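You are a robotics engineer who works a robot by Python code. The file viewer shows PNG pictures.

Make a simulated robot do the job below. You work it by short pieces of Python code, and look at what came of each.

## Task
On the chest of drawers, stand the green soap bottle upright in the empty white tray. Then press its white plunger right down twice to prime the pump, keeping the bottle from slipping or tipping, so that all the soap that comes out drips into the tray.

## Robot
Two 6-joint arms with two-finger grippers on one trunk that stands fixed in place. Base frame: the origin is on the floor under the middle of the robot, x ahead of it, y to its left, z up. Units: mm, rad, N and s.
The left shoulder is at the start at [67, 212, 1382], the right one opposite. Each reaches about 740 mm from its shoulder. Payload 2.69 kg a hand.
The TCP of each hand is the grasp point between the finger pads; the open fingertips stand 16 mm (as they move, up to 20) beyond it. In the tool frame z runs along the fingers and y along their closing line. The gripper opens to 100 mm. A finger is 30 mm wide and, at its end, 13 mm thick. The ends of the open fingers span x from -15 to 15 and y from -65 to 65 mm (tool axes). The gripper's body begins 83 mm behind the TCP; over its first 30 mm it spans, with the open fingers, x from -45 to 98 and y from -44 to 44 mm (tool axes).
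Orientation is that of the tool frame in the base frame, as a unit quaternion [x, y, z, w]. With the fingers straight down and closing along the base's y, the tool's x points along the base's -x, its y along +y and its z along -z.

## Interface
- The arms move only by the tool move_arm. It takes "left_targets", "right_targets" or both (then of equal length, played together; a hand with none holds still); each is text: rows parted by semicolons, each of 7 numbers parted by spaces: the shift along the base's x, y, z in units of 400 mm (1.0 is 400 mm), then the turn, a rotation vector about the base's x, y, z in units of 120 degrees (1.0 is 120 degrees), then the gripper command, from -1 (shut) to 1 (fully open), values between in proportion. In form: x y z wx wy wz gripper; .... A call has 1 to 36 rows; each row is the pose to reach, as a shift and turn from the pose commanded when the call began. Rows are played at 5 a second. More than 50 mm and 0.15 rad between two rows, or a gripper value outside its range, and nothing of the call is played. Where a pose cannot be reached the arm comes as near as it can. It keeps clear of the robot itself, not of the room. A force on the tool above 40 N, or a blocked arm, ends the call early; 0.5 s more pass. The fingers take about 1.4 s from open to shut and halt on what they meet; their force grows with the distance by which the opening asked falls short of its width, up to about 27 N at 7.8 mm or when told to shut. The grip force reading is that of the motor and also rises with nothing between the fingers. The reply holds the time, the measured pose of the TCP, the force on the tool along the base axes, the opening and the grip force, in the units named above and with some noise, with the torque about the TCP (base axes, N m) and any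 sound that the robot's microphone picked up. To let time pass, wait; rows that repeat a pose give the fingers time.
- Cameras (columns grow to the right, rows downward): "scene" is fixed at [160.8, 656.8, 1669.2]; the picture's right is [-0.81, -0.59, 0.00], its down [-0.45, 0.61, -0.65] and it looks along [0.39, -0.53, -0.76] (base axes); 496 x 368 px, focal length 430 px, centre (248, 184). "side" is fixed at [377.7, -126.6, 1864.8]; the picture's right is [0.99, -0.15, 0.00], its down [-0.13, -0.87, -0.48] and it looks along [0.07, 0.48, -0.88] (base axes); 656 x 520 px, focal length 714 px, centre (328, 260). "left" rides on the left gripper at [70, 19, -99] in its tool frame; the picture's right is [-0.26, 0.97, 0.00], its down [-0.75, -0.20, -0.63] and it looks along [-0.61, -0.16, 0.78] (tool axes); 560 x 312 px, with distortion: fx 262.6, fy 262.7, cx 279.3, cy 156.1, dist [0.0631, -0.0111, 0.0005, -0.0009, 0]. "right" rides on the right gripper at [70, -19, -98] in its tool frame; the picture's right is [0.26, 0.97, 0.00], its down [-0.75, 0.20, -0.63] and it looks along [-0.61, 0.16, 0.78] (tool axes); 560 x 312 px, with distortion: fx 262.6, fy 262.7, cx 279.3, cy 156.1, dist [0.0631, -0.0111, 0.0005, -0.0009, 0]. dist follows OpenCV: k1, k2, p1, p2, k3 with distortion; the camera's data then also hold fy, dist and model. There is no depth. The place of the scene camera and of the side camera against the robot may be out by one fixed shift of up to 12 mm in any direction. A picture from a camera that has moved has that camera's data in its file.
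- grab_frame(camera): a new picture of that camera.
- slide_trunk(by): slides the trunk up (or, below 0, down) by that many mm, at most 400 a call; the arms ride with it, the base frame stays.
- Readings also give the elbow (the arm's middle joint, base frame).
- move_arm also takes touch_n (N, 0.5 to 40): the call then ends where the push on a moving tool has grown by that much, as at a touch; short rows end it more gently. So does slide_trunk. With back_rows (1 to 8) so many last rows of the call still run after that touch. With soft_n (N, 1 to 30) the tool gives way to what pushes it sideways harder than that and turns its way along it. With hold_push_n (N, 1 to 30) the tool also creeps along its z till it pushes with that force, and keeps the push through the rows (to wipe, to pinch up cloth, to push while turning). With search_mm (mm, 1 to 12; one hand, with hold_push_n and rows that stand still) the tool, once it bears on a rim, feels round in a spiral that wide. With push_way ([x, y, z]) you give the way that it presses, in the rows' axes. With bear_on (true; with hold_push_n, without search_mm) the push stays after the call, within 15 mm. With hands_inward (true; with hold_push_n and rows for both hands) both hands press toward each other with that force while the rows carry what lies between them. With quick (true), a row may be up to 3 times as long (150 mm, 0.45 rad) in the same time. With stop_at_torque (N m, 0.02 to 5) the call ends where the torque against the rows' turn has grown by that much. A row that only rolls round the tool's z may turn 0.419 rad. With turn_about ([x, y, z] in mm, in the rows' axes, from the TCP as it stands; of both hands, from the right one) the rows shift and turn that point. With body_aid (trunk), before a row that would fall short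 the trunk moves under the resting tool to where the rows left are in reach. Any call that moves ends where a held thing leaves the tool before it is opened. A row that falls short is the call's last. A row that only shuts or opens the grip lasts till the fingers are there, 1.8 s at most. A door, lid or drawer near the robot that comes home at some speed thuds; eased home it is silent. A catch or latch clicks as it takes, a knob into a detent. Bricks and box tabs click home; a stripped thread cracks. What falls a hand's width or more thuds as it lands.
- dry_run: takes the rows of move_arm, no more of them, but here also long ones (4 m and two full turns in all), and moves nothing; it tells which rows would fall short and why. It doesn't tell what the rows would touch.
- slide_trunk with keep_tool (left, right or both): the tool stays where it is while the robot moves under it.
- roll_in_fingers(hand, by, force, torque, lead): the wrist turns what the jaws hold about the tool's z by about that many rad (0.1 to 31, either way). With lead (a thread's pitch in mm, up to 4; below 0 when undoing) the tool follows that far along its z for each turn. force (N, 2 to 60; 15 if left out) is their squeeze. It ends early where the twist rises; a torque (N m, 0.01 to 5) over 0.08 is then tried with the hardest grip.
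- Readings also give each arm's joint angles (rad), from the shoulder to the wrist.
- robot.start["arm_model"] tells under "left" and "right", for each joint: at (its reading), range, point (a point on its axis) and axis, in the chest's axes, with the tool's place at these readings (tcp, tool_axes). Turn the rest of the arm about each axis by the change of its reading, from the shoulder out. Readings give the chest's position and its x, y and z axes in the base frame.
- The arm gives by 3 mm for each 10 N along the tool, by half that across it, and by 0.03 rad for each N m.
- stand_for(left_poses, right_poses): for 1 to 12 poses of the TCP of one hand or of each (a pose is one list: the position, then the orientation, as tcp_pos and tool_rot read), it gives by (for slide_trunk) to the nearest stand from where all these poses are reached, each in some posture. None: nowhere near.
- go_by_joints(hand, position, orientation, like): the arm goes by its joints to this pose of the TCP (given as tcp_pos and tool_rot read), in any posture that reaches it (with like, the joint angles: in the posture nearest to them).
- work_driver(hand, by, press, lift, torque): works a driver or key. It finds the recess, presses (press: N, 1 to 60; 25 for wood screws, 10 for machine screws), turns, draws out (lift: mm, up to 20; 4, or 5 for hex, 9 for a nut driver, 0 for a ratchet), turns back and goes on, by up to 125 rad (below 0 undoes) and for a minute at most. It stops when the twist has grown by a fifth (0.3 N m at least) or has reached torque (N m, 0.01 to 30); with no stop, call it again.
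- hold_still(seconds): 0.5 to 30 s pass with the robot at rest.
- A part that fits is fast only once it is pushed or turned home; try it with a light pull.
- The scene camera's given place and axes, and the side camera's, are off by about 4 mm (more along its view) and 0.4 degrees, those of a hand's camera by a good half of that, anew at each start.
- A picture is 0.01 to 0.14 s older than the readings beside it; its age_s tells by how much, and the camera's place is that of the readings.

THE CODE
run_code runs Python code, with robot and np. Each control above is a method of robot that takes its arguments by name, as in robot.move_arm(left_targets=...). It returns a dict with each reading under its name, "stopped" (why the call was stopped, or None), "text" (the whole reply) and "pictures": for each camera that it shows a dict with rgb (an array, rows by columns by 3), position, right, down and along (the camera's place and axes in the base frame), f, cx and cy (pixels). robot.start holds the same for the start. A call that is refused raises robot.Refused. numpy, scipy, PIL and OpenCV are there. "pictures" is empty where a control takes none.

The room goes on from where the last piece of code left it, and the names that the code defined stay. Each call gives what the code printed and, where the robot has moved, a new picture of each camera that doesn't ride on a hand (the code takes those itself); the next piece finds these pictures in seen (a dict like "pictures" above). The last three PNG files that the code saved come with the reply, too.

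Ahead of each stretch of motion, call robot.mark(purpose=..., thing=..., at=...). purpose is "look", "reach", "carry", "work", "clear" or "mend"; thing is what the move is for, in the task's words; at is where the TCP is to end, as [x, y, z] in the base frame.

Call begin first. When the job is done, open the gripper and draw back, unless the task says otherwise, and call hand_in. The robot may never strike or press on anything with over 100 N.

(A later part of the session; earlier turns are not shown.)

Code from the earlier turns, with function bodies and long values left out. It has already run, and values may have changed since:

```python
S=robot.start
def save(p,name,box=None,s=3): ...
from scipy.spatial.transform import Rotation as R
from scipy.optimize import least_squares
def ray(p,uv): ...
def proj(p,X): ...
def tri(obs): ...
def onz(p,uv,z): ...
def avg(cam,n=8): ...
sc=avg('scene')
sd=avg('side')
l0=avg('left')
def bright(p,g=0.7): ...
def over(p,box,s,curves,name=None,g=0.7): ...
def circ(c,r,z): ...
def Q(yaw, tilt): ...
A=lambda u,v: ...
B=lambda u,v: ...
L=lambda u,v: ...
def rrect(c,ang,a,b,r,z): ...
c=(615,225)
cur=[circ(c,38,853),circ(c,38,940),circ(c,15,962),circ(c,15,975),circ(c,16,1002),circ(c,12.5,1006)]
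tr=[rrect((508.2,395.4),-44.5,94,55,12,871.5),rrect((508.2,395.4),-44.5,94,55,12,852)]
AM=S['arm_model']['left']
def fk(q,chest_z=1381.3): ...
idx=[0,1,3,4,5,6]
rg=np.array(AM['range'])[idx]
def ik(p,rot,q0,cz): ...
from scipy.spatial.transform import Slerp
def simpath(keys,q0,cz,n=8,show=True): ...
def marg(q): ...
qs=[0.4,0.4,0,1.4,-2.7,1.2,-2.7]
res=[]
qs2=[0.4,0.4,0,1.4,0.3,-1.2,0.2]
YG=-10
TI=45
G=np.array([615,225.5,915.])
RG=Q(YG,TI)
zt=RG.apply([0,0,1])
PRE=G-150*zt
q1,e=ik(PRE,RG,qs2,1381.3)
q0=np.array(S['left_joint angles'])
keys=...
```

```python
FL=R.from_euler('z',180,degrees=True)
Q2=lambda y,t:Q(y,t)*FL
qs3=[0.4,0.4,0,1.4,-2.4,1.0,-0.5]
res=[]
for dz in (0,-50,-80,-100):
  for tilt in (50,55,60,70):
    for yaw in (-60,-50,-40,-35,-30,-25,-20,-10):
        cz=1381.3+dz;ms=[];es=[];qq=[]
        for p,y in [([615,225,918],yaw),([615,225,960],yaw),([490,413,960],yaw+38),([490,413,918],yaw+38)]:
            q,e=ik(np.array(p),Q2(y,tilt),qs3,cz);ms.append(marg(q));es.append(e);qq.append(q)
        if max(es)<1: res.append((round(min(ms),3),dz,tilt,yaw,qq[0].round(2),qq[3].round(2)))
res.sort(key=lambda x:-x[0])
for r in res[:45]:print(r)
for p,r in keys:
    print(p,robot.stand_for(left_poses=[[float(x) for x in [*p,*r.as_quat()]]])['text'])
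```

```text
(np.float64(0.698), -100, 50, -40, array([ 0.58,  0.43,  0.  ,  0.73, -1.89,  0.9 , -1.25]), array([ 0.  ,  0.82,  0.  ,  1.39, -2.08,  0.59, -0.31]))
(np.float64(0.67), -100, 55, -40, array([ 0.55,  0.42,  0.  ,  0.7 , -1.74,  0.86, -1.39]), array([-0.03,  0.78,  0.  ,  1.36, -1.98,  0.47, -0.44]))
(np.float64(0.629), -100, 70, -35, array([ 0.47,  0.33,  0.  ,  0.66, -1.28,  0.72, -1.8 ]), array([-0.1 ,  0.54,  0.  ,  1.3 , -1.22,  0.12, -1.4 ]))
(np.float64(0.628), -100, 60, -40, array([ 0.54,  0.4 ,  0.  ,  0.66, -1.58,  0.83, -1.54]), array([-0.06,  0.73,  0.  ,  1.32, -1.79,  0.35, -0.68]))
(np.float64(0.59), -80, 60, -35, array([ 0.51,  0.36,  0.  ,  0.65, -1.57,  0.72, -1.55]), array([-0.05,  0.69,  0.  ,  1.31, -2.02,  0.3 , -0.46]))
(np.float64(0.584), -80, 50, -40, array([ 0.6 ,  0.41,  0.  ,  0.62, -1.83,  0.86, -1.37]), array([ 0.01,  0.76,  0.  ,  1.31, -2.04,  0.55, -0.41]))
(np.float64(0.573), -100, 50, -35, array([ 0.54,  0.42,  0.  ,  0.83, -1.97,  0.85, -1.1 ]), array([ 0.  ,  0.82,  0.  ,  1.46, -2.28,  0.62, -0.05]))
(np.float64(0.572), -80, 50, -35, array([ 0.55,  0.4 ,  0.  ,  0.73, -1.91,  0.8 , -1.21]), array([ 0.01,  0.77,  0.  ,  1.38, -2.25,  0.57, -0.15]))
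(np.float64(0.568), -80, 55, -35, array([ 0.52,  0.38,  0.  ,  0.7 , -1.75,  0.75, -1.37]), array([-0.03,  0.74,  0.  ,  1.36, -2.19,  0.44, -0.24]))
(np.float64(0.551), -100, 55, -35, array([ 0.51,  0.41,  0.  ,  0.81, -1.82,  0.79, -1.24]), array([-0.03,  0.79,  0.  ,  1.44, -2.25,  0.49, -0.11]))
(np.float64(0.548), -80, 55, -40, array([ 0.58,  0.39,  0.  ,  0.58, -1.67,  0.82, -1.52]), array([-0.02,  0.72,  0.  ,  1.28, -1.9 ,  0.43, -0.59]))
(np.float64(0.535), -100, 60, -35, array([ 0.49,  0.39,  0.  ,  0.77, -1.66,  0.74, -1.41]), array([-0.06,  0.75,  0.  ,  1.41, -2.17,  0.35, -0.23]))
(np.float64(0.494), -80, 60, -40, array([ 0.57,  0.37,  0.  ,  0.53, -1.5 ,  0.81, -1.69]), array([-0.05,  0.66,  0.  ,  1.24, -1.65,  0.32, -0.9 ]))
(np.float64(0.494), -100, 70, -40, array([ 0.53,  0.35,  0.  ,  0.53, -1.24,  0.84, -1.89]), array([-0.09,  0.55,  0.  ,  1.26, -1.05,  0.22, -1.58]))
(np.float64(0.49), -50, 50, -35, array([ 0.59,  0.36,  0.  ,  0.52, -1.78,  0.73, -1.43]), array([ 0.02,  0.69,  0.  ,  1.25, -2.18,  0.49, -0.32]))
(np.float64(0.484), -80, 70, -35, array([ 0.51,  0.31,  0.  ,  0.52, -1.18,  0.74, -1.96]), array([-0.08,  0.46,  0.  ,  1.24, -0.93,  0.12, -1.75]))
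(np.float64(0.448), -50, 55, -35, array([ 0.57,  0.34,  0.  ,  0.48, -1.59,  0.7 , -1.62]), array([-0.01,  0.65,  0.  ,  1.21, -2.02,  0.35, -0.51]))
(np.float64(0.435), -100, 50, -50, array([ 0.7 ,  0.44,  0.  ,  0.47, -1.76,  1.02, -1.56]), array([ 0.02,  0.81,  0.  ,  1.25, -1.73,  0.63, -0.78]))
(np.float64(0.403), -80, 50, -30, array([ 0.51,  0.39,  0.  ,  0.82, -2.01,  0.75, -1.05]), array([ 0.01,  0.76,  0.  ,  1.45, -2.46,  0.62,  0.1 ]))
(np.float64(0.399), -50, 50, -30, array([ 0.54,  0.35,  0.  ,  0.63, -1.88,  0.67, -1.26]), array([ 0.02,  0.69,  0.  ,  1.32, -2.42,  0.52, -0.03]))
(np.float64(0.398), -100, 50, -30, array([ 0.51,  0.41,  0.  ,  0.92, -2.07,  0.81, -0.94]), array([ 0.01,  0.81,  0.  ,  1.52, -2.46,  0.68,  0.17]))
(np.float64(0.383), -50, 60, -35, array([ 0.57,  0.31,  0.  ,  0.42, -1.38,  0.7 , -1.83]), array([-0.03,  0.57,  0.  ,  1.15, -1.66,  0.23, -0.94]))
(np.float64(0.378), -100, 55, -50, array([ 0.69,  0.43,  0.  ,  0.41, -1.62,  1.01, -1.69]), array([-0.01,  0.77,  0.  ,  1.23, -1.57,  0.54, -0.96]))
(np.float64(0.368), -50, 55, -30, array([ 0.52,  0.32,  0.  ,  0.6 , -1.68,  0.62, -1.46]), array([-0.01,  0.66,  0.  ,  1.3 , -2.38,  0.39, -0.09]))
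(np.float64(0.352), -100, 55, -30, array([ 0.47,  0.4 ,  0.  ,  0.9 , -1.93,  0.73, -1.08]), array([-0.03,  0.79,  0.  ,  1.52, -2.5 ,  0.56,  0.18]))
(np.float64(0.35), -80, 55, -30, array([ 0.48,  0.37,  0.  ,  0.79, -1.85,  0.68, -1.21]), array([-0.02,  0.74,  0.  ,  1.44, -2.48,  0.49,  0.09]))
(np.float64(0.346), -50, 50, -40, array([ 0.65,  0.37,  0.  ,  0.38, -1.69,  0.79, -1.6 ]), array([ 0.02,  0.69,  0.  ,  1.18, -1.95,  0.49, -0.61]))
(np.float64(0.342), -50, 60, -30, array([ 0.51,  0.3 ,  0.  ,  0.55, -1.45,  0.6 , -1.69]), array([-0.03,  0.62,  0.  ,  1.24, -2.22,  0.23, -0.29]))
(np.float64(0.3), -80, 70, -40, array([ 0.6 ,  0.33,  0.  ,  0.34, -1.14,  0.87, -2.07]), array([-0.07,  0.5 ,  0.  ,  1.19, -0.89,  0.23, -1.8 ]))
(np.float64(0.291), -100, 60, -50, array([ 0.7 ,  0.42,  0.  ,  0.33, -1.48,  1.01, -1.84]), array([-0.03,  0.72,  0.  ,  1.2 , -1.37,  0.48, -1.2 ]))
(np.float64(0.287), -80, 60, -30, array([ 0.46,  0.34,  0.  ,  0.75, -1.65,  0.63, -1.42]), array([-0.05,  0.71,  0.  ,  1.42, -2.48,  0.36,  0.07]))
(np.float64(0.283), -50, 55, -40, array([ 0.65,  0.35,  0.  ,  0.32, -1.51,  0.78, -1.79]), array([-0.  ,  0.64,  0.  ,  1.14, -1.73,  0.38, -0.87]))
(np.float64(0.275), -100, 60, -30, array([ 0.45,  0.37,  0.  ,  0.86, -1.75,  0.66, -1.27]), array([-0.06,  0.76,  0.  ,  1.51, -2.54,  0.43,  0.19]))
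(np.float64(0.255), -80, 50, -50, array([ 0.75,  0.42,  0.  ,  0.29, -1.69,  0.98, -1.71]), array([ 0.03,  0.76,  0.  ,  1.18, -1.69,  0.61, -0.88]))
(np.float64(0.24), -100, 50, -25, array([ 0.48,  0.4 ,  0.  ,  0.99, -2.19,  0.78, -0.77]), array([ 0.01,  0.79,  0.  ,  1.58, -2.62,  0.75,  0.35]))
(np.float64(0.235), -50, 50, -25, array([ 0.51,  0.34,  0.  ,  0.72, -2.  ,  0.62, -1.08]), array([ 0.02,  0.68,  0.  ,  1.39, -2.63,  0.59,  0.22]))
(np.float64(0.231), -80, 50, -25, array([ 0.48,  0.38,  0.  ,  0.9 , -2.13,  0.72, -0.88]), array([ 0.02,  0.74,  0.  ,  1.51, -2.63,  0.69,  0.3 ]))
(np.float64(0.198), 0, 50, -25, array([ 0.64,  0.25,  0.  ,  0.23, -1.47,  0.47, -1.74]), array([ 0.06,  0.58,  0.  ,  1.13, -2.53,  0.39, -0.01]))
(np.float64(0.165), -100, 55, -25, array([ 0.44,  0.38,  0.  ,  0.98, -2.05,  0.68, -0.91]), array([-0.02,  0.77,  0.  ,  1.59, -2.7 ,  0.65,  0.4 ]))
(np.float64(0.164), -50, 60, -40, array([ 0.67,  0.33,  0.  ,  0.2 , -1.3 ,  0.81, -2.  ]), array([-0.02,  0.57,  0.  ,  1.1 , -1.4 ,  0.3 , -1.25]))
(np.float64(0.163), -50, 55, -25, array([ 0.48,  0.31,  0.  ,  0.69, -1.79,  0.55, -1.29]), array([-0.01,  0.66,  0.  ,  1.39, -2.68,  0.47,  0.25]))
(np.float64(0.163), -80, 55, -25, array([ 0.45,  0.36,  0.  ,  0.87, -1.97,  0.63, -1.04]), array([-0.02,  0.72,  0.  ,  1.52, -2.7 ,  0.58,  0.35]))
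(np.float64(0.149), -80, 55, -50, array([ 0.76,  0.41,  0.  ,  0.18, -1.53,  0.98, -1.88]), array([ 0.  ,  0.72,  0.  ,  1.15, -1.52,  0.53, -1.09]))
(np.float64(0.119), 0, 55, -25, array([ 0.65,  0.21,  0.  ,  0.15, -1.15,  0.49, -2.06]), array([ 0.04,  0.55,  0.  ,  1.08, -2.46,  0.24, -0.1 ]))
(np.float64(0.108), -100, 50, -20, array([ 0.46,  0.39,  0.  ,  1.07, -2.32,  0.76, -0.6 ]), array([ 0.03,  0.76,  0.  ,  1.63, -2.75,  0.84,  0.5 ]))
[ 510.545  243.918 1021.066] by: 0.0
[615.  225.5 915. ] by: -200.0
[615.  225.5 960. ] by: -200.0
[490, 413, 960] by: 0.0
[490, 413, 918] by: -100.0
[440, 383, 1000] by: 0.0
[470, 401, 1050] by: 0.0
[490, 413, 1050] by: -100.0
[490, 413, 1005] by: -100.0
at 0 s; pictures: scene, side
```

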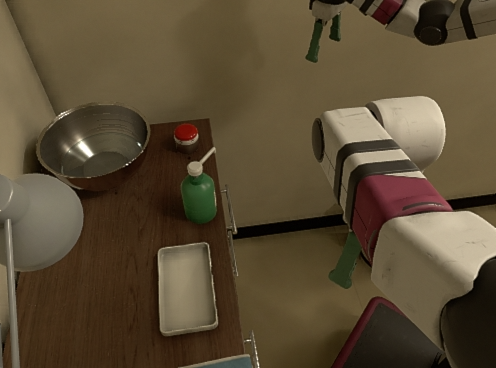

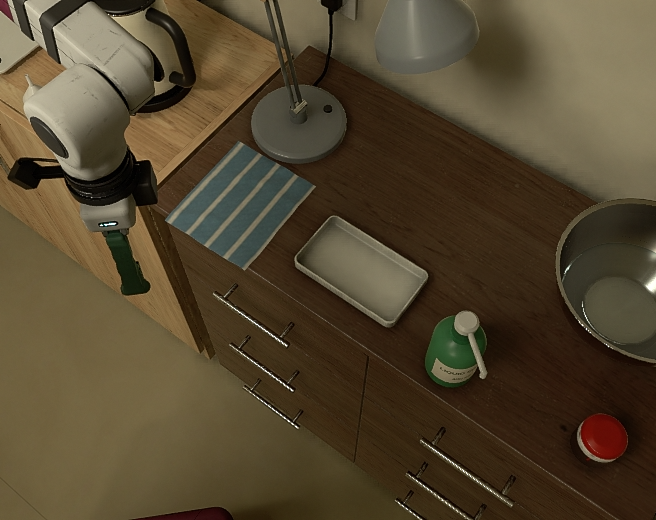

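```python
from scipy.interpolate import PchipInterpolator
YG=-35;TI=56;DZ=-90
G=np.array([615,225.5,920.]);RG=Q2(YG,TI);zt=RG.apply([0,0,1]);PRE=G-105*zt
def path(keys,vmax=42,wmax=0.135,ramp=3,n=None):
    # keys: rows of x,y,z,yaw,tilt,grip ; smooth curve, eased at both ends
    K=np.array(keys,float)
    cost=lambda a,b:max(np.linalg.norm(b[:3]-a[:3])/vmax,(Q2(*b[3:5])*Q2(*a[3:5]).inv()).magnitude()/wmax,1e-4)
    s=np.r_[0,np.cumsum([cost(a,b) for a,b in zip(K[:-1],K[1:])])]
    f=PchipInterpolator(s,K);u=np.linspace(0,s[-1],300);D=f(u)
    c=np.r_[0,np.cumsum([cost(a,b) for a,b in zip(D[:-1],D[1:])])]
    N=1
    while True:
        w=np.minimum(1,np.minimum(np.arange(1,N+1),np.arange(N,0,-1))/ramp)
        if w.sum()>=c[-1] and (n is None or N>=n):break
        N+=1
    return f(np.interp(np.cumsum(w)/w.sum()*c[-1],c,u))
def rows(P,p0,R0):
    out=[]
    for k in P:
        d=(np.array(k[:3])-p0)/400;w=(Q2(*k[3:5])*R0.inv()).as_rotvec()/np.radians(120)
        out.append(' '.join(f'{x:.5f}' for x in [*d,*w,np.clip(k[5],-1,1)]))
    return '; '.join(out)
def check(P,q0,cz,step=3):
    q=np.array(q0)
    for i,k in enumerate(P):
        qn,e=ik(k[:3],Q2(*k[3:5]),q,cz);dq=np.abs(qn-q).max();q=qn
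        if i%step==0 or i==len(P)-1:
            pts=fk(q,cz)[2];print(i,k.round(1),'q',q.round(2),'e',round(e,1),'m',round(marg(q),2),'dq',round(dq,2),'elb',pts[3].round(),'wr',pts[5].round())
    return q
p0=np.array(S['left_tcp_pos'])+[0,0,DZ]
P1=path([[*p0,-180,0,1],[*(G-190*zt),-55,48,1],[*PRE,YG,TI,1]])
q=check(P1,S['left_joint angles'],1381.3+DZ,2)
T=np.array([490.4,413,923.]);YP=YG+41;zp=Q2(YP,TI).apply([0,0,1])
P2=path([[*PRE,YG,TI,1],[*G,YG,TI,1]]);q=check(P2,q,1381.3+DZ)
P3=path([[*G,YG,TI,-1],[*(G+[0,0,40]),YG,TI,-1],[*((G+T)/2+[0,0,58]),YG+20,TI,-1],[*(T+[0,0,40]),YP,TI,-1],[*T,YP,TI,-1]],vmax=30);q=check(P3,q,1381.3+DZ)
P4=path([[*T,YP,TI,1],[*(T-70*zp+[0,0,20]),YP,TI-5,1],[T[0]-45,T[1],1045,YP-20,25,0],[T[0],T[1],1050,-45,0,-1],[T[0],T[1],1010,-45,0,-1]]);q=check(P4,q,1381.3+DZ,2)
# lamp rim
obs=[(sc,np.array(u)/2.5) for u in [(90,434),(150,452),(195,495),(208,550),(192,610),(150,655),(85,676),(30,674)]]+[(sd,np.array(u)/2) for u in [(750,100),(765,132),(815,147),(870,139),(920,115),(950,88),(958,62)]]
def f(x):
    n=np.array([x[4],x[5],1]);n/=np.linalg.norm(n);o_=[]
    for p,uv in obs:
        o,d=ray(p,uv);X=o+d*((x[:3]-o)@n)/(d@n);o_.append(np.linalg.norm(X-x[:3])-x[3])
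    return o_
s=least_squares(f,[606,554,1187,68,0,0]);print('lamp',s.x,np.abs(s.fun).max())
```

```text
0 [ 226.1  309.2 1080.  -177.7    0.9    1. ] q [-0.09  1.65  0.    2.41 -1.57  1.47 -2.29] e 0.0 m 0.11 dq 0.17 elb [  90.  500. 1311.] wr [ 229.  309. 1285.]
2 [ 244.4  310.9 1079.4 -166.1    5.2    1. ] q [ 0.1   1.36  0.    2.28 -1.6   1.83 -2.14] e 0.0 m 0.18 dq 0.17 elb [ 113.  492. 1233.] wr [ 262.  315. 1284.]
4 [ 268.4  312.5 1077.5 -152.3   10.4    1. ] q [ 0.2   1.2   0.    2.11 -1.62  2.   -2.  ] e 0.0 m 0.01 dq 0.09 elb [ 135.  477. 1195.] wr [ 301.  330. 1279.]
6 [ 294.5  313.7 1074.3 -138.4   15.6    1. ] q [ 0.23  1.14  0.    1.94 -1.61  2.01 -1.88] e 3.9 m 0.0 dq 0.09 elb [ 145.  470. 1183.] wr [ 332.  354. 1272.]
8 [ 322.5  314.6 1069.8 -124.6   20.9    1. ] q [ 0.28  1.08  0.    1.76 -1.61  2.01 -1.76] e 2.7 m 0.0 dq 0.09 elb [ 158.  460. 1171.] wr [ 361.  377. 1261.]
10 [ 352.3  315.2 1064.  -110.8   26.2    1. ] q [ 0.32  1.03  0.    1.59 -1.61  1.96 -1.64] e 0.0 m 0.05 dq 0.08 elb [ 169.  452. 1162.] wr [ 384.  400. 1248.]
12 [ 383.6  315.6 1056.8  -97.    31.6    1. ] q [ 0.33  1.    0.    1.46 -1.58  1.85 -1.53] e 0.0 m 0.16 dq 0.06 elb [ 173.  448. 1157.] wr [ 397.  422. 1231.]
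14 [ 416.2  315.8 1048.2  -83.2   36.9    1. ] q [ 0.32  0.97  0.    1.37 -1.55  1.7  -1.42] e 0.0 m 0.31 dq 0.08 elb [ 173.  444. 1150.] wr [ 401.  438. 1212.]
16 [ 449.8  315.8 1038.2  -69.4   42.3    1. ] q [ 0.3   0.94  0.    1.31 -1.52  1.51 -1.31] e 0.0 m 0.5 dq 0.1 elb [ 170.  438. 1139.] wr [ 401.  445. 1190.]
18 [ 484.4  315.8 1026.8  -55.6   47.8    1. ] q [ 0.27  0.88  0.    1.29 -1.52  1.29 -1.19] e 0.0 m 0.72 dq 0.11 elb [ 165.  430. 1125.] wr [ 399.  441. 1165.]
20 [523.  293.4 998.2 -41.9  53.2   1. ] q [ 0.25  0.74  0.    1.3  -1.65  1.03 -1.04] e 0.0 m 0.98 dq 0.13 elb [ 165.  401. 1093.] wr [ 401.  403. 1121.]
22 [543.7 275.4 978.7 -35.   56.    1. ] q [ 0.25  0.63  0.    1.29 -1.77  0.89 -0.98] e 0.0 m 1.03 dq 0.05 elb [ 168.  377. 1074.] wr [ 404.  373. 1093.]
0 [551.6 269.9 972.2 -35.   56.    1. ] q [ 0.27  0.6   0.    1.25 -1.78  0.89 -1.  ] e 0.0 m 1.0 dq 0.04 elb [ 176.  369. 1071.] wr [ 412.  367. 1087.]
3 [607.1 231.  926.5 -35.   56.    1. ] q [ 0.47  0.42  0.    0.84 -1.78  0.79 -1.27] e 0.0 m 0.8 dq 0.14 elb [ 233.  315. 1072.] wr [ 468.  328. 1041.]
4 [615.  225.5 920.  -35.   56.    1. ] q [ 0.51  0.39  0.    0.76 -1.76  0.76 -1.32] e 0.0 m 0.72 dq 0.08 elb [ 243.  307. 1075.] wr [ 476.  323. 1035.]
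0 [615.  225.5 929.5 -35.   56.   -1. ] q [ 0.5   0.41  0.    0.81 -1.79  0.78 -1.26] e 0.0 m 0.77 dq 0.06 elb [ 241.  310. 1076.] wr [ 476.  323. 1044.]
3 [592.1 259.9 974.3 -27.7  56.   -1. ] q [ 0.37  0.53  0.    1.18 -1.96  0.81 -0.84] e 0.0 m 0.9 dq 0.16 elb [ 205.  349. 1073.] wr [ 442.  339. 1089.]
6 [545.1 330.7 979.3 -12.5  56.   -1. ] q [ 0.16  0.71  0.    1.45 -2.12  0.7  -0.39] e 0.0 m 0.74 dq 0.16 elb [ 143.  397. 1081.] wr [ 379.  367. 1094.]
9 [498.2 401.2 970.7   3.3  56.   -1. ] q [-0.01  0.88  0.    1.61 -2.39  0.61  0.15] e 0.0 m 0.47 dq 0.19 elb [  94.  433. 1107.] wr [ 329.  391. 1085.]
12 [490.4 413.  923.    6.   56.   -1. ] q [-0.04  0.77  0.    1.47 -2.4   0.48  0.04] e 0.0 m 0.46 dq 0.05 elb [  87.  413. 1085.] wr [ 321.  395. 1038.]
0 [480.3 411.9 931.7   6.   55.6   1. ] q [-0.07  0.81  0.    1.54 -2.43  0.52  0.13] e 0.0 m 0.43 dq 0.09 elb [  78.  421. 1092.] wr [ 312.  394. 1047.]
2 [433.4 407.  978.2   6.   51.6   1. ] q [-0.21  1.07  0.    1.87 -2.48  0.68  0.5 ] e 0.0 m 0.38 dq 0.21 elb [  51.  465. 1152.] wr [ 274.  390. 1106.]
4 [ 436.7  409.9 1023.3   -1.1   39.2    0.6] q [-0.08  1.26  0.    1.79 -2.03  0.89  0.22] e 0.0 m 0.72 dq 0.21 elb [  82.  486. 1201.] wr [ 307.  412. 1182.]
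6 [ 443.   412.7 1042.7  -11.    28.2    0.1] q [ 0.11  1.24  0.    1.63 -1.85  1.2  -0.11] e 0.0 m 0.8 dq 0.17 elb [ 117.  483. 1201.] wr [ 348.  431. 1223.]
8 [ 454.2  413.  1046.9  -21.6   18.    -0.3] q [ 0.33  1.12  0.    1.45 -1.92  1.54 -0.38] e 0.0 m 0.46 dq 0.16 elb [ 166.  465. 1186.] wr [ 395.  436. 1242.]
10 [ 471.1  413.  1048.7  -33.2    8.8   -0.6] q [ 0.54  1.    0.    1.26 -2.12  1.79 -0.66] e 0.0 m 0.21 dq 0.14 elb [ 217.  440. 1182.] wr [ 445.  430. 1251.]
12 [ 490.4  413.  1050.   -45.     0.    -1. ] q [ 0.72  0.89  0.    1.09 -2.38  1.94 -0.96] e 0.0 m 0.07 dq 0.15 elb [ 260.  412. 1189.] wr [ 490.  413. 1255.]
14 [ 490.4  413.  1010.   -45.     0.    -1. ] q [ 0.67  0.85  0.    1.05 -2.41  1.84 -0.98] e 0.0 m 0.16 dq 0.03 elb [ 255.  406. 1171.] wr [ 490.  413. 1215.]
lamp [ 607.941  552.633 1183.157   69.172   -0.304    0.253] 2.145584472166078
at 0 s; pictures: none, as the robot has not moved
```

```python
def O(k): return Q2(k[3],k[4])*R.from_euler('z',k[6] if len(k)>6 else 0,degrees=True)
def path(keys,vmax=42,wmax=0.135,ramp=3,n=None):
    K=np.array([list(k)+[0]*(7-len(k)) for k in keys],float)
    cost=lambda a,b:max(np.linalg.norm(b[:3]-a[:3])/vmax,(O(b)*O(a).inv()).magnitude()/wmax,1e-4)
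    s=np.r_[0,np.cumsum([cost(a,b) for a,b in zip(K[:-1],K[1:])])]
    f=PchipInterpolator(s,K);u=np.linspace(0,s[-1],300);D=f(u)
    c=np.r_[0,np.cumsum([cost(a,b) for a,b in zip(D[:-1],D[1:])])]
    N=1
    while True:
        w=np.minimum(1,np.minimum(np.arange(1,N+1),np.arange(N,0,-1))/ramp)
        if w.sum()>=c[-1] and (n is None or N>=n):break
        N+=1
    return f(np.interp(np.cumsum(w)/w.sum()*c[-1],c,u))
def rows(P,p0,R0):
    out=[]
    for k in P:
        d=(np.array(k[:3])-p0)/400;w=(O(k)*R0.inv()).as_rotvec()/np.radians(120)
        out.append(' '.join(f'{x:.5f}' for x in [*d,*w,np.clip(k[5],-1,1)]))
    return '; '.join(out)
def check(P,q0,cz,step=3):
    q=np.array(q0)
    for i,k in enumerate(P):
        qn,e=ik(k[:3],O(k),q,cz);dq=np.abs(qn-q).max();q=qn
        if i%step==0 or i==len(P)-1:
            pts=fk(q,cz)[2];print(i,k.round(1),'q',q.round(2),'e',round(e,1),'m',round(marg(q),2),'dq',round(dq,2),'elb',pts[3].round(),'wr',pts[5].round())
    return q
P1=path([[*p0,YG,0,1,145],[*(G-190*zt),YG,46,1,22],[*PRE,YG,TI,1,0]])
print((O([0,0,0,YG,0,1,145])*Q(0,0).inv()).magnitude())
q=check(P1,S['left_joint angles'],1381.3+DZ,2)
```

```text
0.0
0 [ 226.9  309.2 1080.   -35.     0.7    1.   142.6] q [-0.19  1.8   0.    2.41 -1.55  1.27 -2.3 ] e 0.0 m 0.1 dq 0.03 elb [  89.  494. 1352.] wr [ 225.  311. 1285.]
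2 [ 248.4  310.9 1079.3  -35.     4.5    1.   130.9] q [-0.21  1.82  0.    2.35 -1.54  1.17 -2.15] e 0.0 m 0.16 dq 0.09 elb [  90.  492. 1358.] wr [ 235.  320. 1284.]
4 [ 275.3  312.5 1077.2  -35.     9.3    1.   116.9] q [-0.16  1.72  0.    2.28 -1.57  1.2  -1.97] e 0.0 m 0.23 dq 0.09 elb [  87.  498. 1330.] wr [ 248.  331. 1280.]
6 [ 303.4  313.8 1073.8  -35.    14.2    1.   102.9] q [-0.11  1.6   0.    2.21 -1.61  1.22 -1.8 ] e 0.0 m 0.31 dq 0.09 elb [  87.  500. 1297.] wr [ 262.  343. 1273.]
8 [ 332.5  314.6 1068.9  -35.    19.3    1.    89. ] q [-0.06  1.48  0.    2.13 -1.65  1.24 -1.63] e 0.0 m 0.39 dq 0.08 elb [  90.  499. 1264.] wr [ 277.  353. 1262.]
10 [ 362.5  315.2 1062.7  -35.    24.5    1.    75.1] q [-0.01  1.36  0.    2.04 -1.69  1.23 -1.48] e 0.0 m 0.48 dq 0.08 elb [  95.  494. 1232.] wr [ 293.  364. 1249.]
12 [ 393.5  315.6 1055.2  -35.    29.9    1.    61.3] q [ 0.03  1.25  0.    1.94 -1.73  1.2  -1.34] e 0.0 m 0.57 dq 0.07 elb [ 102.  485. 1201.] wr [ 310.  374. 1233.]
14 [ 425.1  315.8 1046.3  -35.    35.4    1.    47.6] q [ 0.07  1.13  0.    1.83 -1.76  1.16 -1.21] e 0.0 m 0.68 dq 0.06 elb [ 111.  472. 1172.] wr [ 328.  384. 1213.]
16 [ 457.5  315.8 1036.1  -35.    41.     1.    33.9] q [ 0.11  1.02  0.    1.7  -1.77  1.11 -1.11] e 0.0 m 0.81 dq 0.07 elb [ 123.  456. 1146.] wr [ 347.  393. 1191.]
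18 [ 490.4  315.4 1024.4  -35.    46.8    1.    20.2] q [ 0.16  0.91  0.    1.55 -1.75  1.04 -1.03] e 0.0 m 0.96 dq 0.08 elb [ 137.  437. 1122.] wr [ 368.  401. 1165.]
20 [525.5 291.5 996.  -35.   52.9   1.    6.7] q [ 0.22  0.73  0.    1.39 -1.77  0.95 -0.97] e 0.0 m 1.06 dq 0.1 elb [ 157.  400. 1089.] wr [ 392.  385. 1120.]
22 [543.7 275.4 978.7 -35.   56.    1.   -0. ] q [ 0.25  0.63  0.    1.29 -1.77  0.89 -0.98] e 0.0 m 1.03 dq 0.04 elb [ 168.  377. 1074.] wr [ 404.  373. 1093.]
at 0 s; pictures: none, as the robot has not moved
```

```python
def show(r):
    print('stopped',r['stopped'])
    print('\n'.join(l for l in r['text'].split('\n') if not l.startswith('right_') and not l.startswith('chest axes')))
robot.mark(purpose='reach',thing='green soap bottle',at=[float(x) for x in G])
r=robot.slide_trunk(by=DZ);show(r)
p0=np.array(r['left_tcp_pos']);R0=R.from_quat(r['left_tool_rot'])
P1=path([[*p0,YG,0,1,145],[*(G-190*zt),YG,46,1,22],[*PRE,YG,TI,1,0]])
rw=rows(P1,p0,R0)
d=robot.dry_run(left_targets=rw);print(d['text'])
print({k:v for k,v in d.items() if k not in('text','pictures')})
```

```text
stopped None
time: 1.6
left_tcp_pos: [223.6, 308.0, 1082.2]
left_tool_rot: [0.0, 1.0, 0.0, 0.0]
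left_contact_force: [-0.6, 0.5, -0.1]
left_wrist_torque: [0.01, -0.01, -0.03]
left_opening: 100.0
left_finger_force: 0.2
left_joint angles: [-0.173, 1.787, 0.0, 2.428, -1.553, 1.297, -2.32]
left_elbow: [91.8, 493.1, 1347.7]
trunk travel left (down, up): [-850.0, 90.0]
chest position: [-0.3, -0.5, 1292.2]
every row is in reach
{'stopped': None, 'every row is in reach': ''}
at 2 s; pictures: scene, side
```

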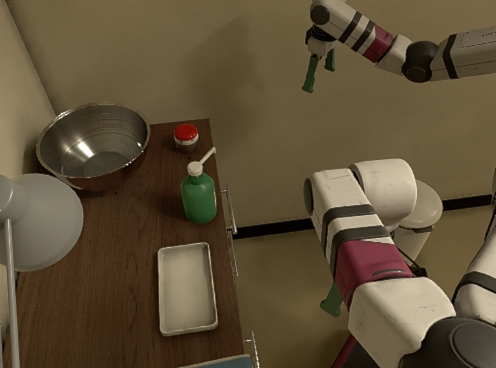

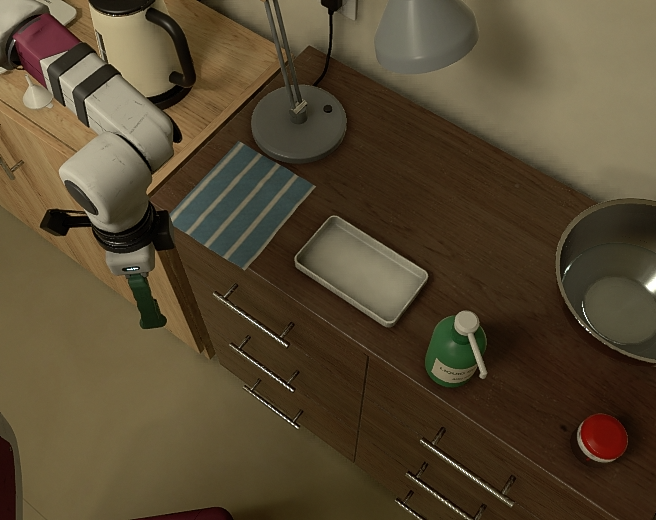

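```python
r=robot.move_arm(left_targets=rw);show(r)
l1=avg('left',6)
c=(615,225.5)
cur=[circ(c,38,853),circ(c,38,938),circ(c,15,962),circ(c,15,975),circ(c,16,1003),circ(c,12.5,1008)]
over(l1,(0,0,560,312),2.5,cur,'a.png')
print(PRE,RG.as_quat())
```

```text
stopped None
time: 6.7
left_tcp_pos: [542.3, 274.9, 977.0]
left_tool_rot: [0.843, -0.265, 0.447, 0.141]
left_contact_force: [-0.7, 0.6, -0.4]
left_wrist_torque: [0.0, -0.01, -0.01]
left_opening: 100.0
left_finger_force: 0.1
left_joint angles: [0.244, 0.63, 0.0, 1.297, -1.77, 0.894, -0.972]
left_elbow: [164.9, 374.3, 1073.1]
left joints allow a turn about the tool's z of: [1.92, -3.84]
trunk travel left (down, up): [-850.0, 90.0]
chest position: [-0.2, -0.8, 1291.9]
[543.694 275.429 978.715] [ 0.842 -0.266  0.448  0.141]
at 7 s; pictures: scene, side, a.png
```

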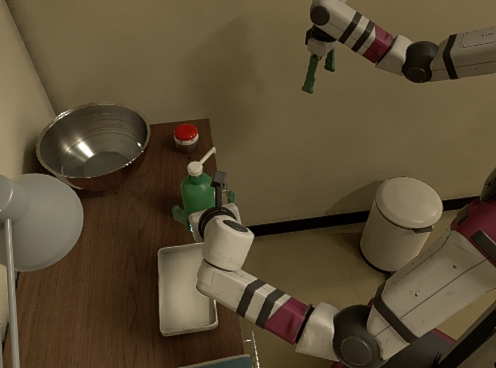

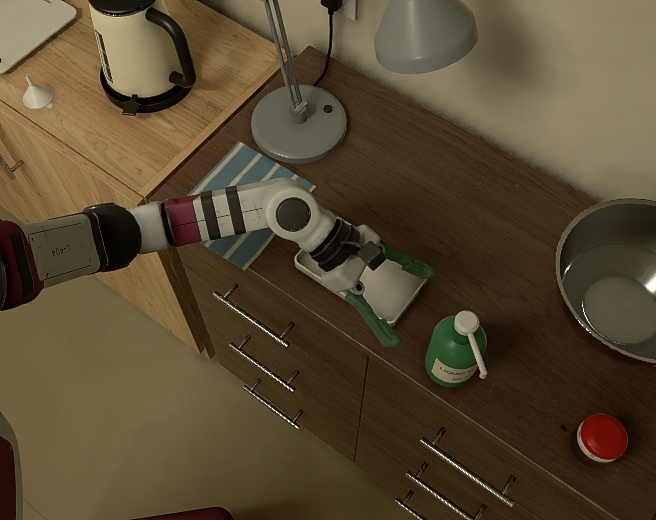

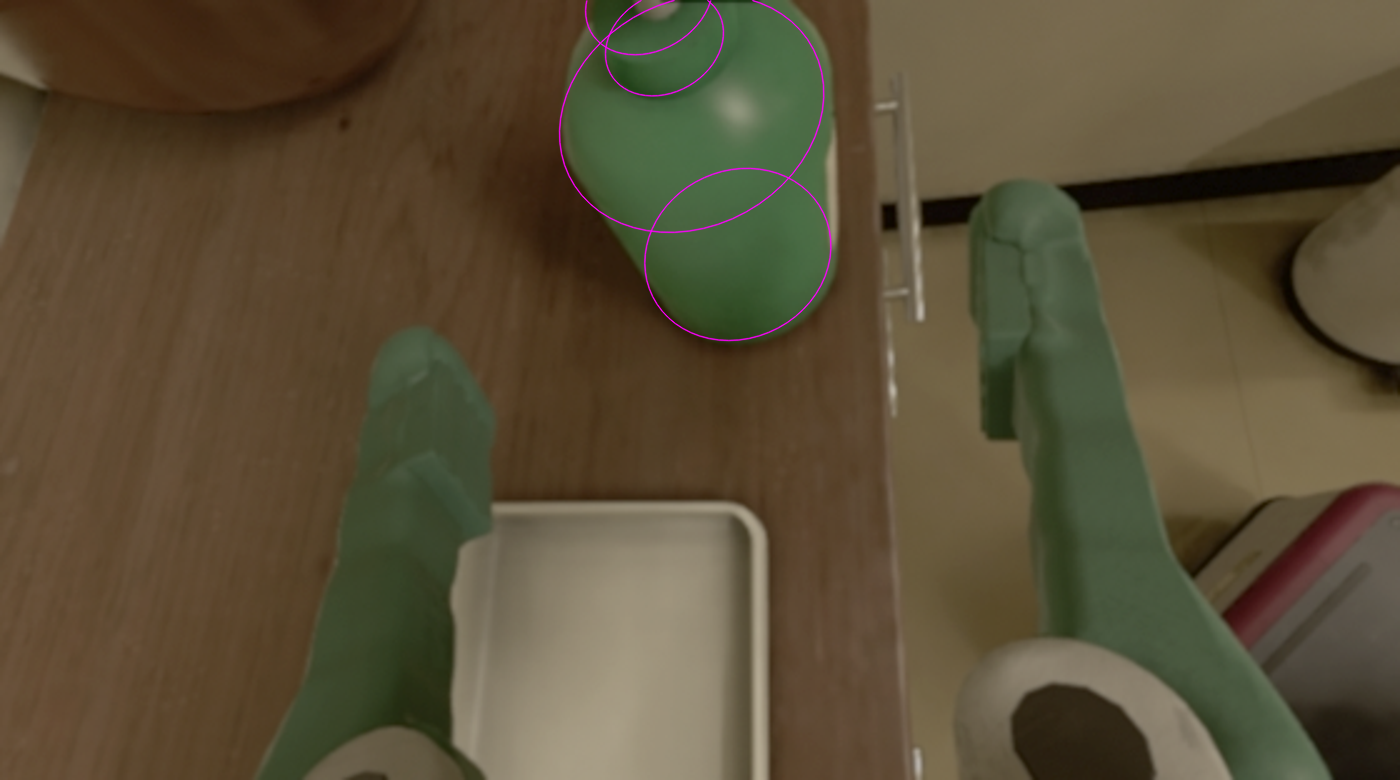

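```python
over(l1,(150,150,400,312),5,tr,'b.png')
G=np.array([614.3,224.6,920.])
p0=np.array([542.5,275.2,976.8]);R0=RG
P2=path([[*p0,YG,TI,1],[*G,YG,TI,1]],vmax=25)
P2=np.vstack([P2,P2[-1],P2[-1]]);P2[-1,5]=-1
r=robot.move_arm(left_targets=rows(P2,p0,R0));show(r)
l2=avg('left',3);over(l2,(0,0,560,312),2,[],'a.png')
```

```text
stopped None
time: 10.0
left_tcp_pos: [615.5, 224.6, 921.8]
left_tool_rot: [0.843, -0.267, 0.446, 0.14]
left_contact_force: [-0.7, -0.1, 0.1]
left_mean force: [-0.25, 0.15, 0.22]
left_wrist_torque: [0.01, 0.03, 0.0]
left_opening: 78.3
left_finger_force: 26.7
left_joint angles: [0.508, 0.394, 0.0, 0.77, -1.773, 0.768, -1.307]
left_elbow: [241.5, 307.1, 1076.7]
left joints allow a turn about the tool's z of: [1.571, -4.189]
trunk travel left (down, up): [-850.0, 90.0]
chest position: [-0.5, -0.8, 1291.9]
at 10 s; pictures: scene, side, b.png, a.png
```

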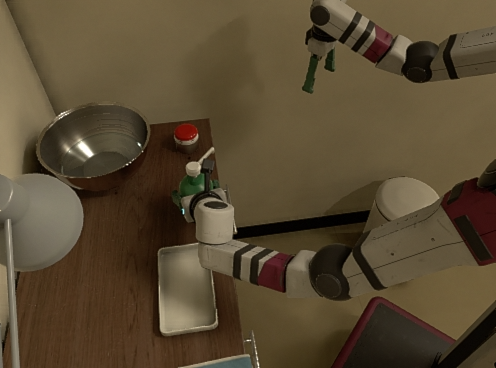

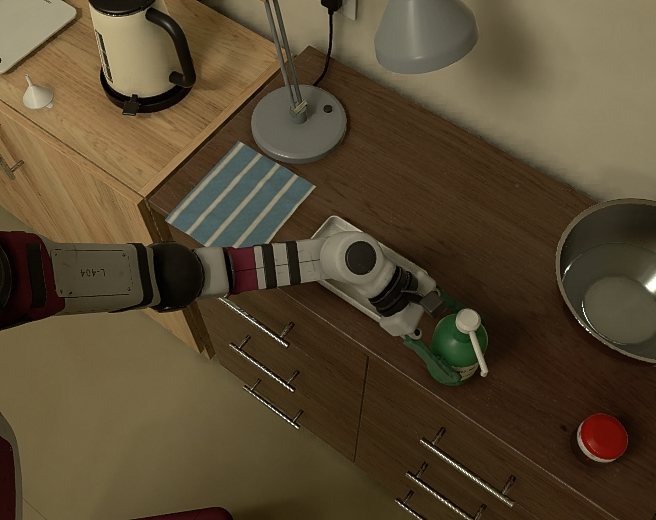

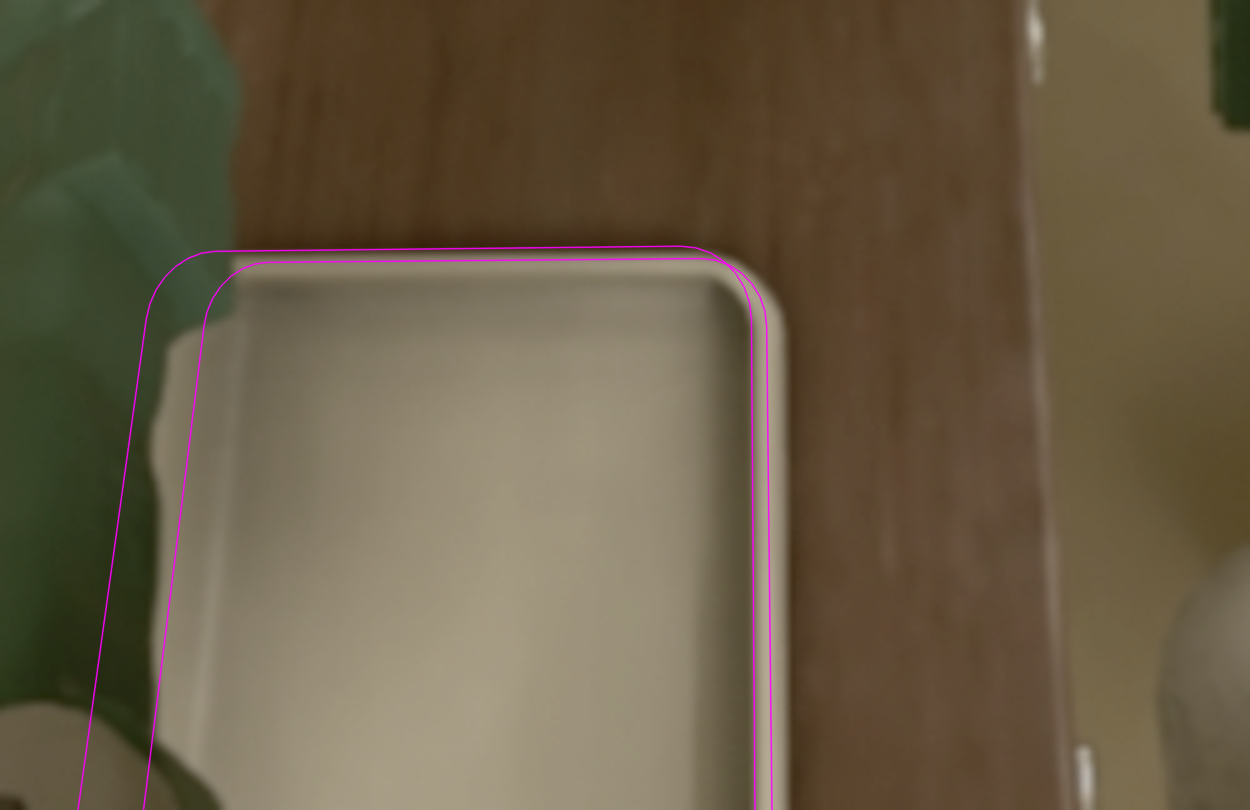

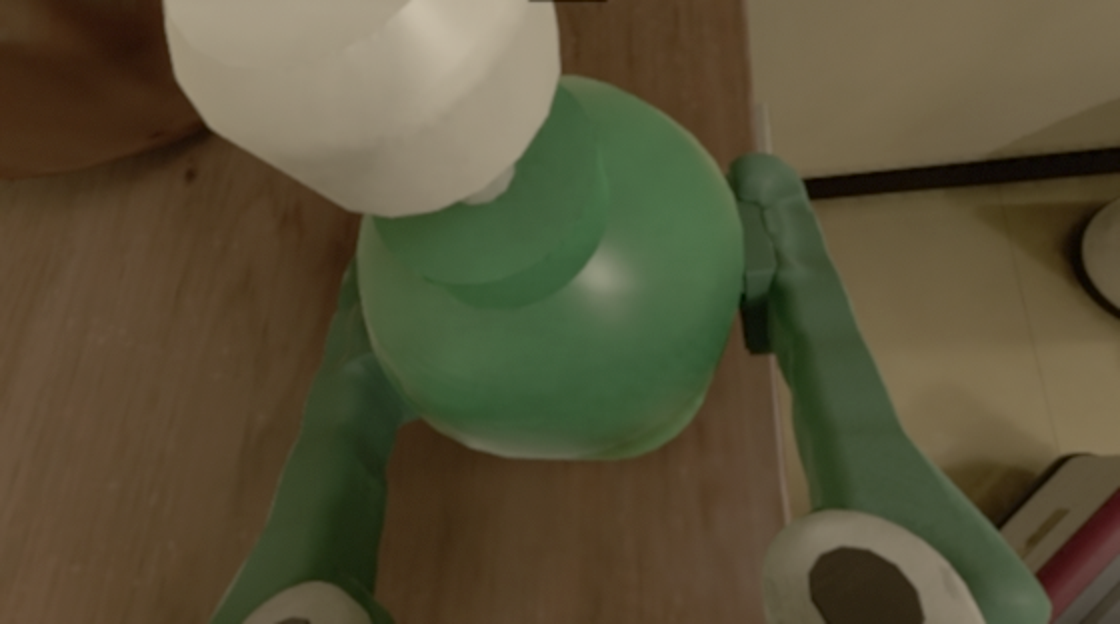

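```python
Gm=np.array([615.2,224.8,921.0])
TC=np.array([506.5,394.3]);ax=np.array([np.cos(np.radians(-44.7)),np.sin(np.radians(-44.7))])
T=np.r_[TC-25*ax,Gm[2]+3];YP=YG+41
P3=path([[*Gm,YG,TI,-1],[*(Gm+[0,0,36]),YG,TI,-1],[*((Gm+T)/2+[0,0,55]),YG+21,TI,-1],[*(T+[0,0,34]),YP,TI,-1],[*(T+[0,0,9]),YP,TI,-1]],vmax=24,wmax=0.1)
rw=rows(P3,Gm,RG);d=robot.dry_run(left_targets=rw);print(len(P3),T,d['text'])
if 'every row is in reach' in d['text']:
    robot.mark(purpose='carry',thing='green soap bottle',at=[float(x) for x in T])
    r=robot.move_arm(left_targets=rw);show(r)
    l3=avg('left',3);sc3=avg('scene',4);sd3=avg('side',4)
    over(l3,(0,0,560,312),2,[],'a.png');over(sc3,(130,190,280,350),6,[],'b.png');over(sd3,(260,170,460,350),6,[],'c.png')
```

```text
15 [488.73  411.885 924.   ] every row is in reach
stopped None
time: 14.2
left_tcp_pos: [488.3, 411.8, 932.8]
left_tool_rot: [0.882, 0.046, 0.468, -0.024]
left_contact_force: [-0.1, -0.7, -3.9]
left_wrist_torque: [0.01, 0.02, -0.03]
left_opening: 78.3
left_finger_force: 26.3
left_joint angles: [-0.045, 0.805, 0.0, 1.524, -2.426, 0.522, 0.112]
left_elbow: [84.2, 420.0, 1093.1]
left joints allow a turn about the tool's z of: [3.142, -2.793]
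trunk travel left (down, up): [-850.0, 90.0]
chest position: [1.4, -0.1, 1291.3]
at 14 s; pictures: scene, side, a.png, b.png, c.png
```

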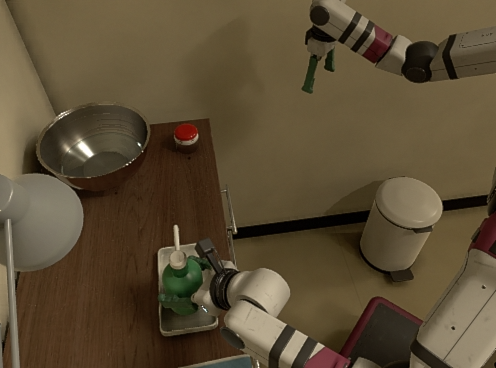

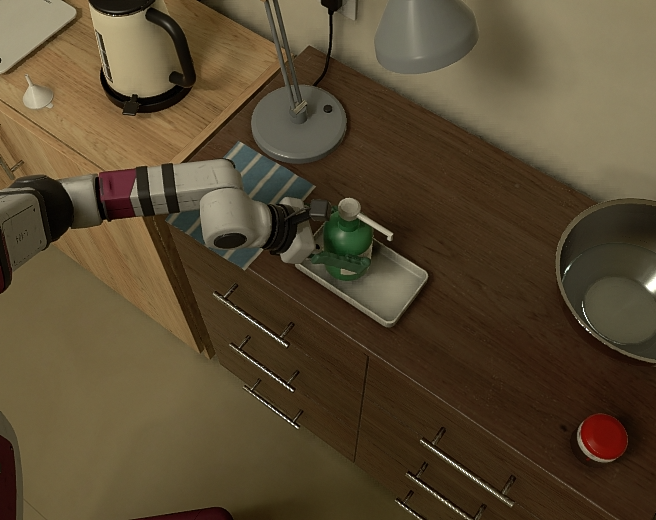

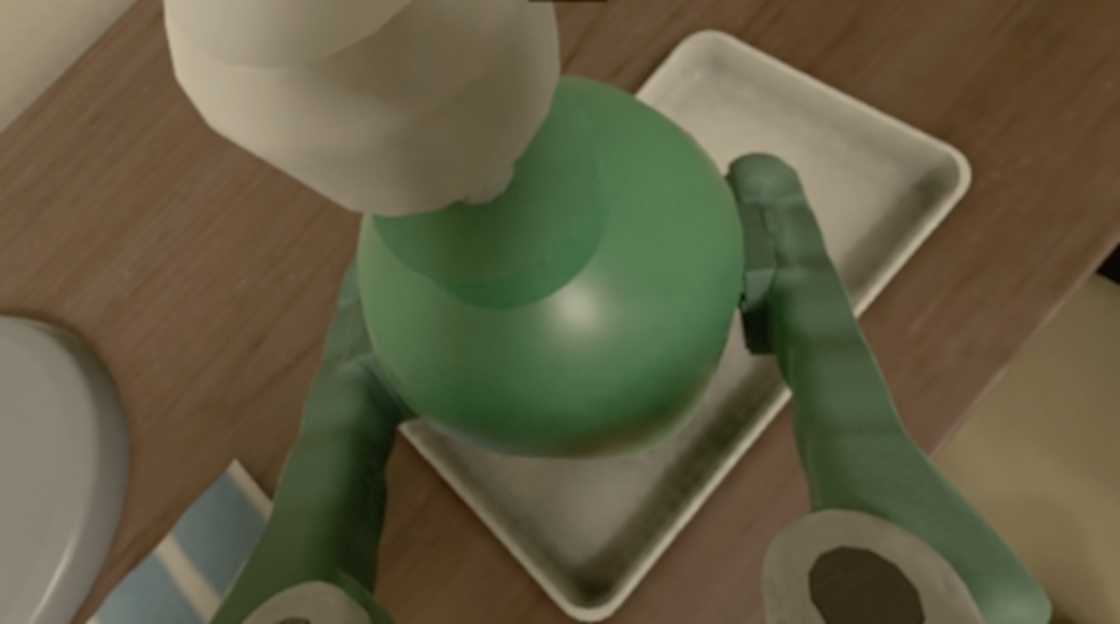

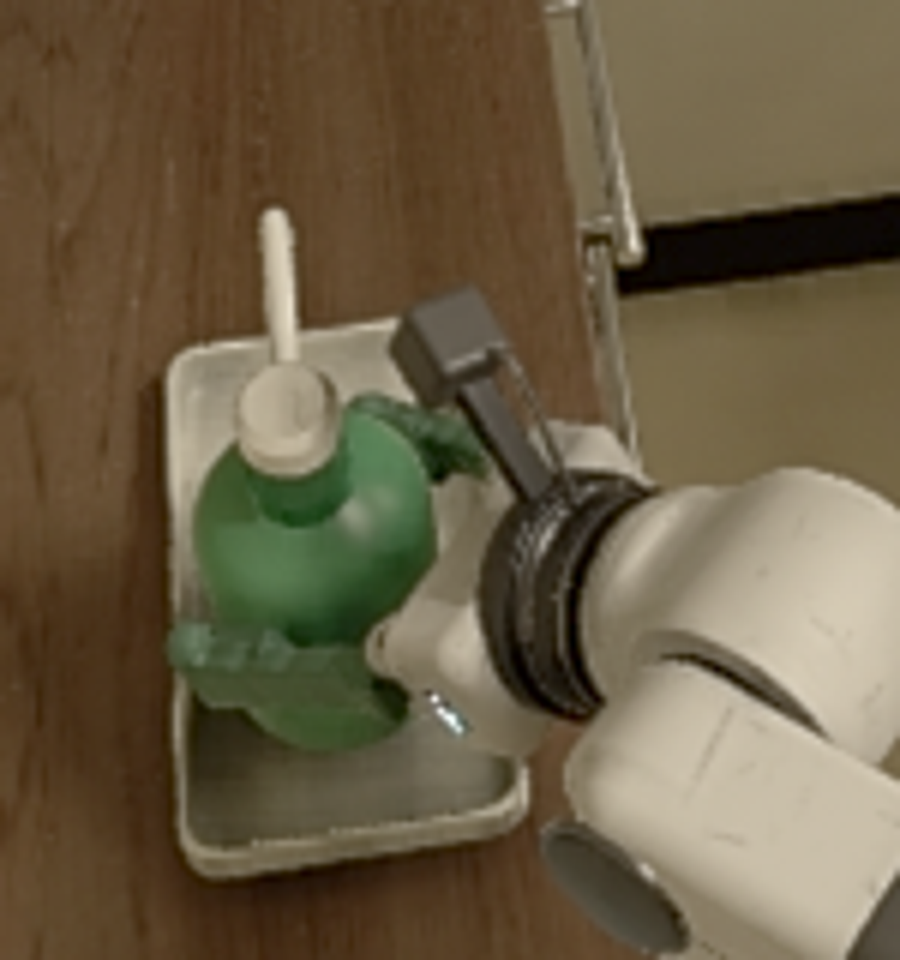

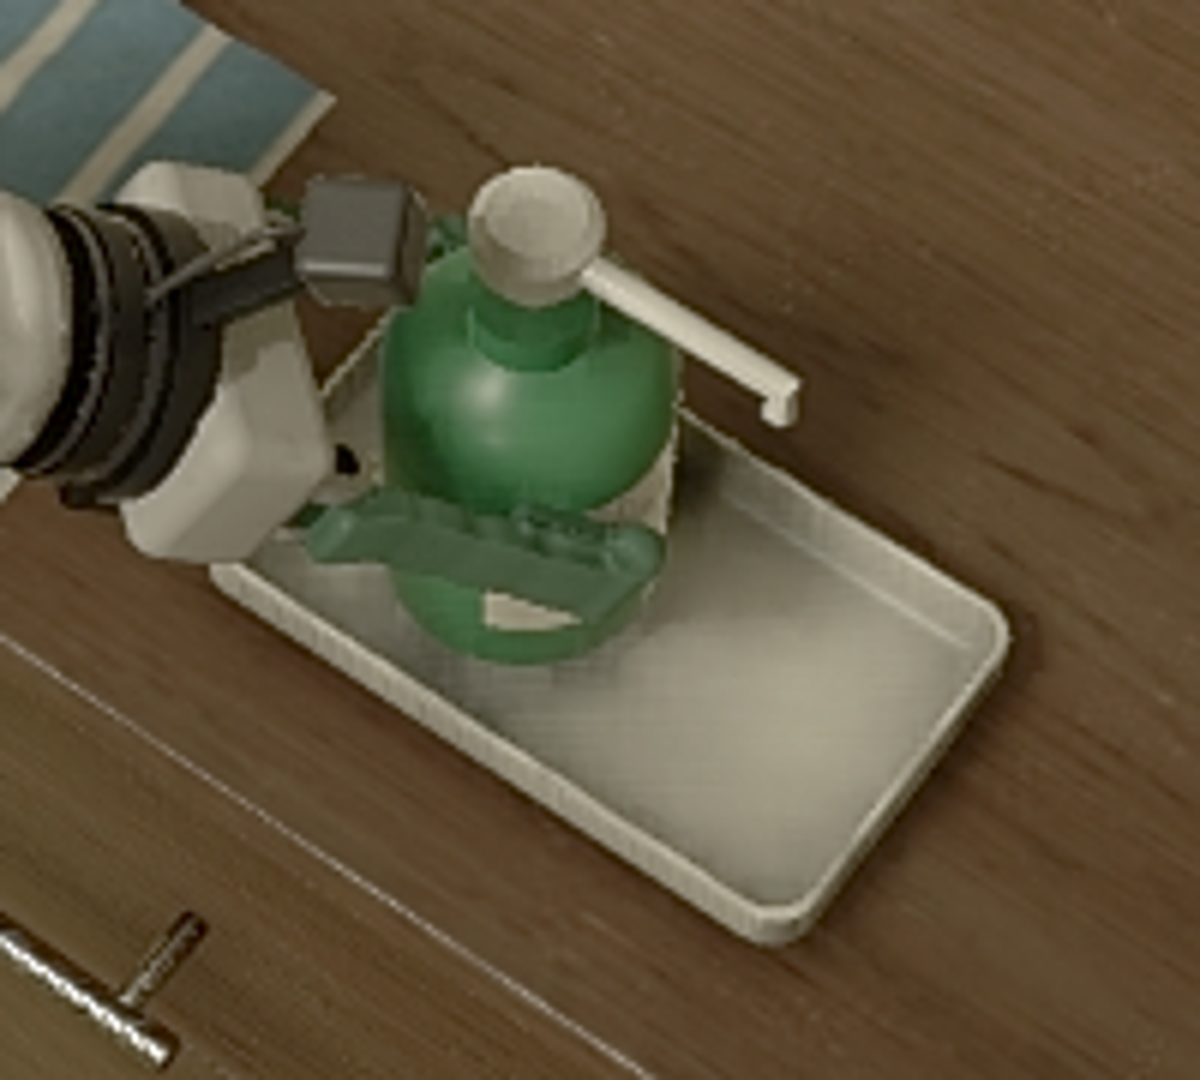

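```python
A=lambda u,v:(130+u/6,190+v/6)
B=lambda u,v:(260+u/6,170+v/6)
top=tri([(sc3,A(287,402)),(sd3,B(537,217))]);tip=tri([(sc3,A(275,222)),(sd3,B(783,385))])
print(top,tip)
nx=np.array([-ax[1],ax[0]])
loc=lambda X:np.array([(X[:2]-[508.2,395.4])@ax,(X[:2]-[508.2,395.4])@nx])
print('in tray axes',loc(top[0]),loc(tip[0]))
assert abs(loc(top[0])[1])<5 and abs(loc(tip[0])[1])<12 and loc(tip[0])[0]<58
p0=T+[0,0,9]
P=np.array([[*(p0-[0,0,d]),YP,TI,-1] for d in (2.5,5,7,8.5,10,11.5,13,14.5)])
r=robot.move_arm(left_targets=rows(P,p0,Q2(YP,TI)),touch_n=3.5);show(r)
```

```text
(array([ 488.388,  414.412, 1021.179]), [0.9, 0.9]) (array([ 538.668,  365.941, 1012.735]), [1.1, 1.1])
in tray axes [-27.455  -0.422] [42.378  0.492]
stopped stopped in row 6 (left hand): the force on the tool changed by as much as was asked; the commanded pose now lies on the row's line, as far along as the tool got
time: 15.9
left_tcp_pos: [488.1, 412.1, 924.8]
left_tool_rot: [0.882, 0.045, 0.468, -0.024]
left_contact_force: [0.0, 0.7, -2.1]
left_wrist_torque: [0.06, -0.05, 0.02]
left_opening: 78.3
left_finger_force: 26.4
left_joint angles: [-0.047, 0.785, 0.0, 1.494, -2.414, 0.497, 0.075]
left_elbow: [89.6, 416.2, 1086.1]
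left joints allow a turn about the tool's z of: [2.967, -2.967]
trunk travel left (down, up): [-849.0, 91.0]
chest position: [1.1, -0.4, 1291.3]
stopped in row 6 (left hand): the force on the tool changed by as much as was asked; the commanded pose now lies on the row's line, as far along as the tool got
at 16 s; pictures: scene, side
```

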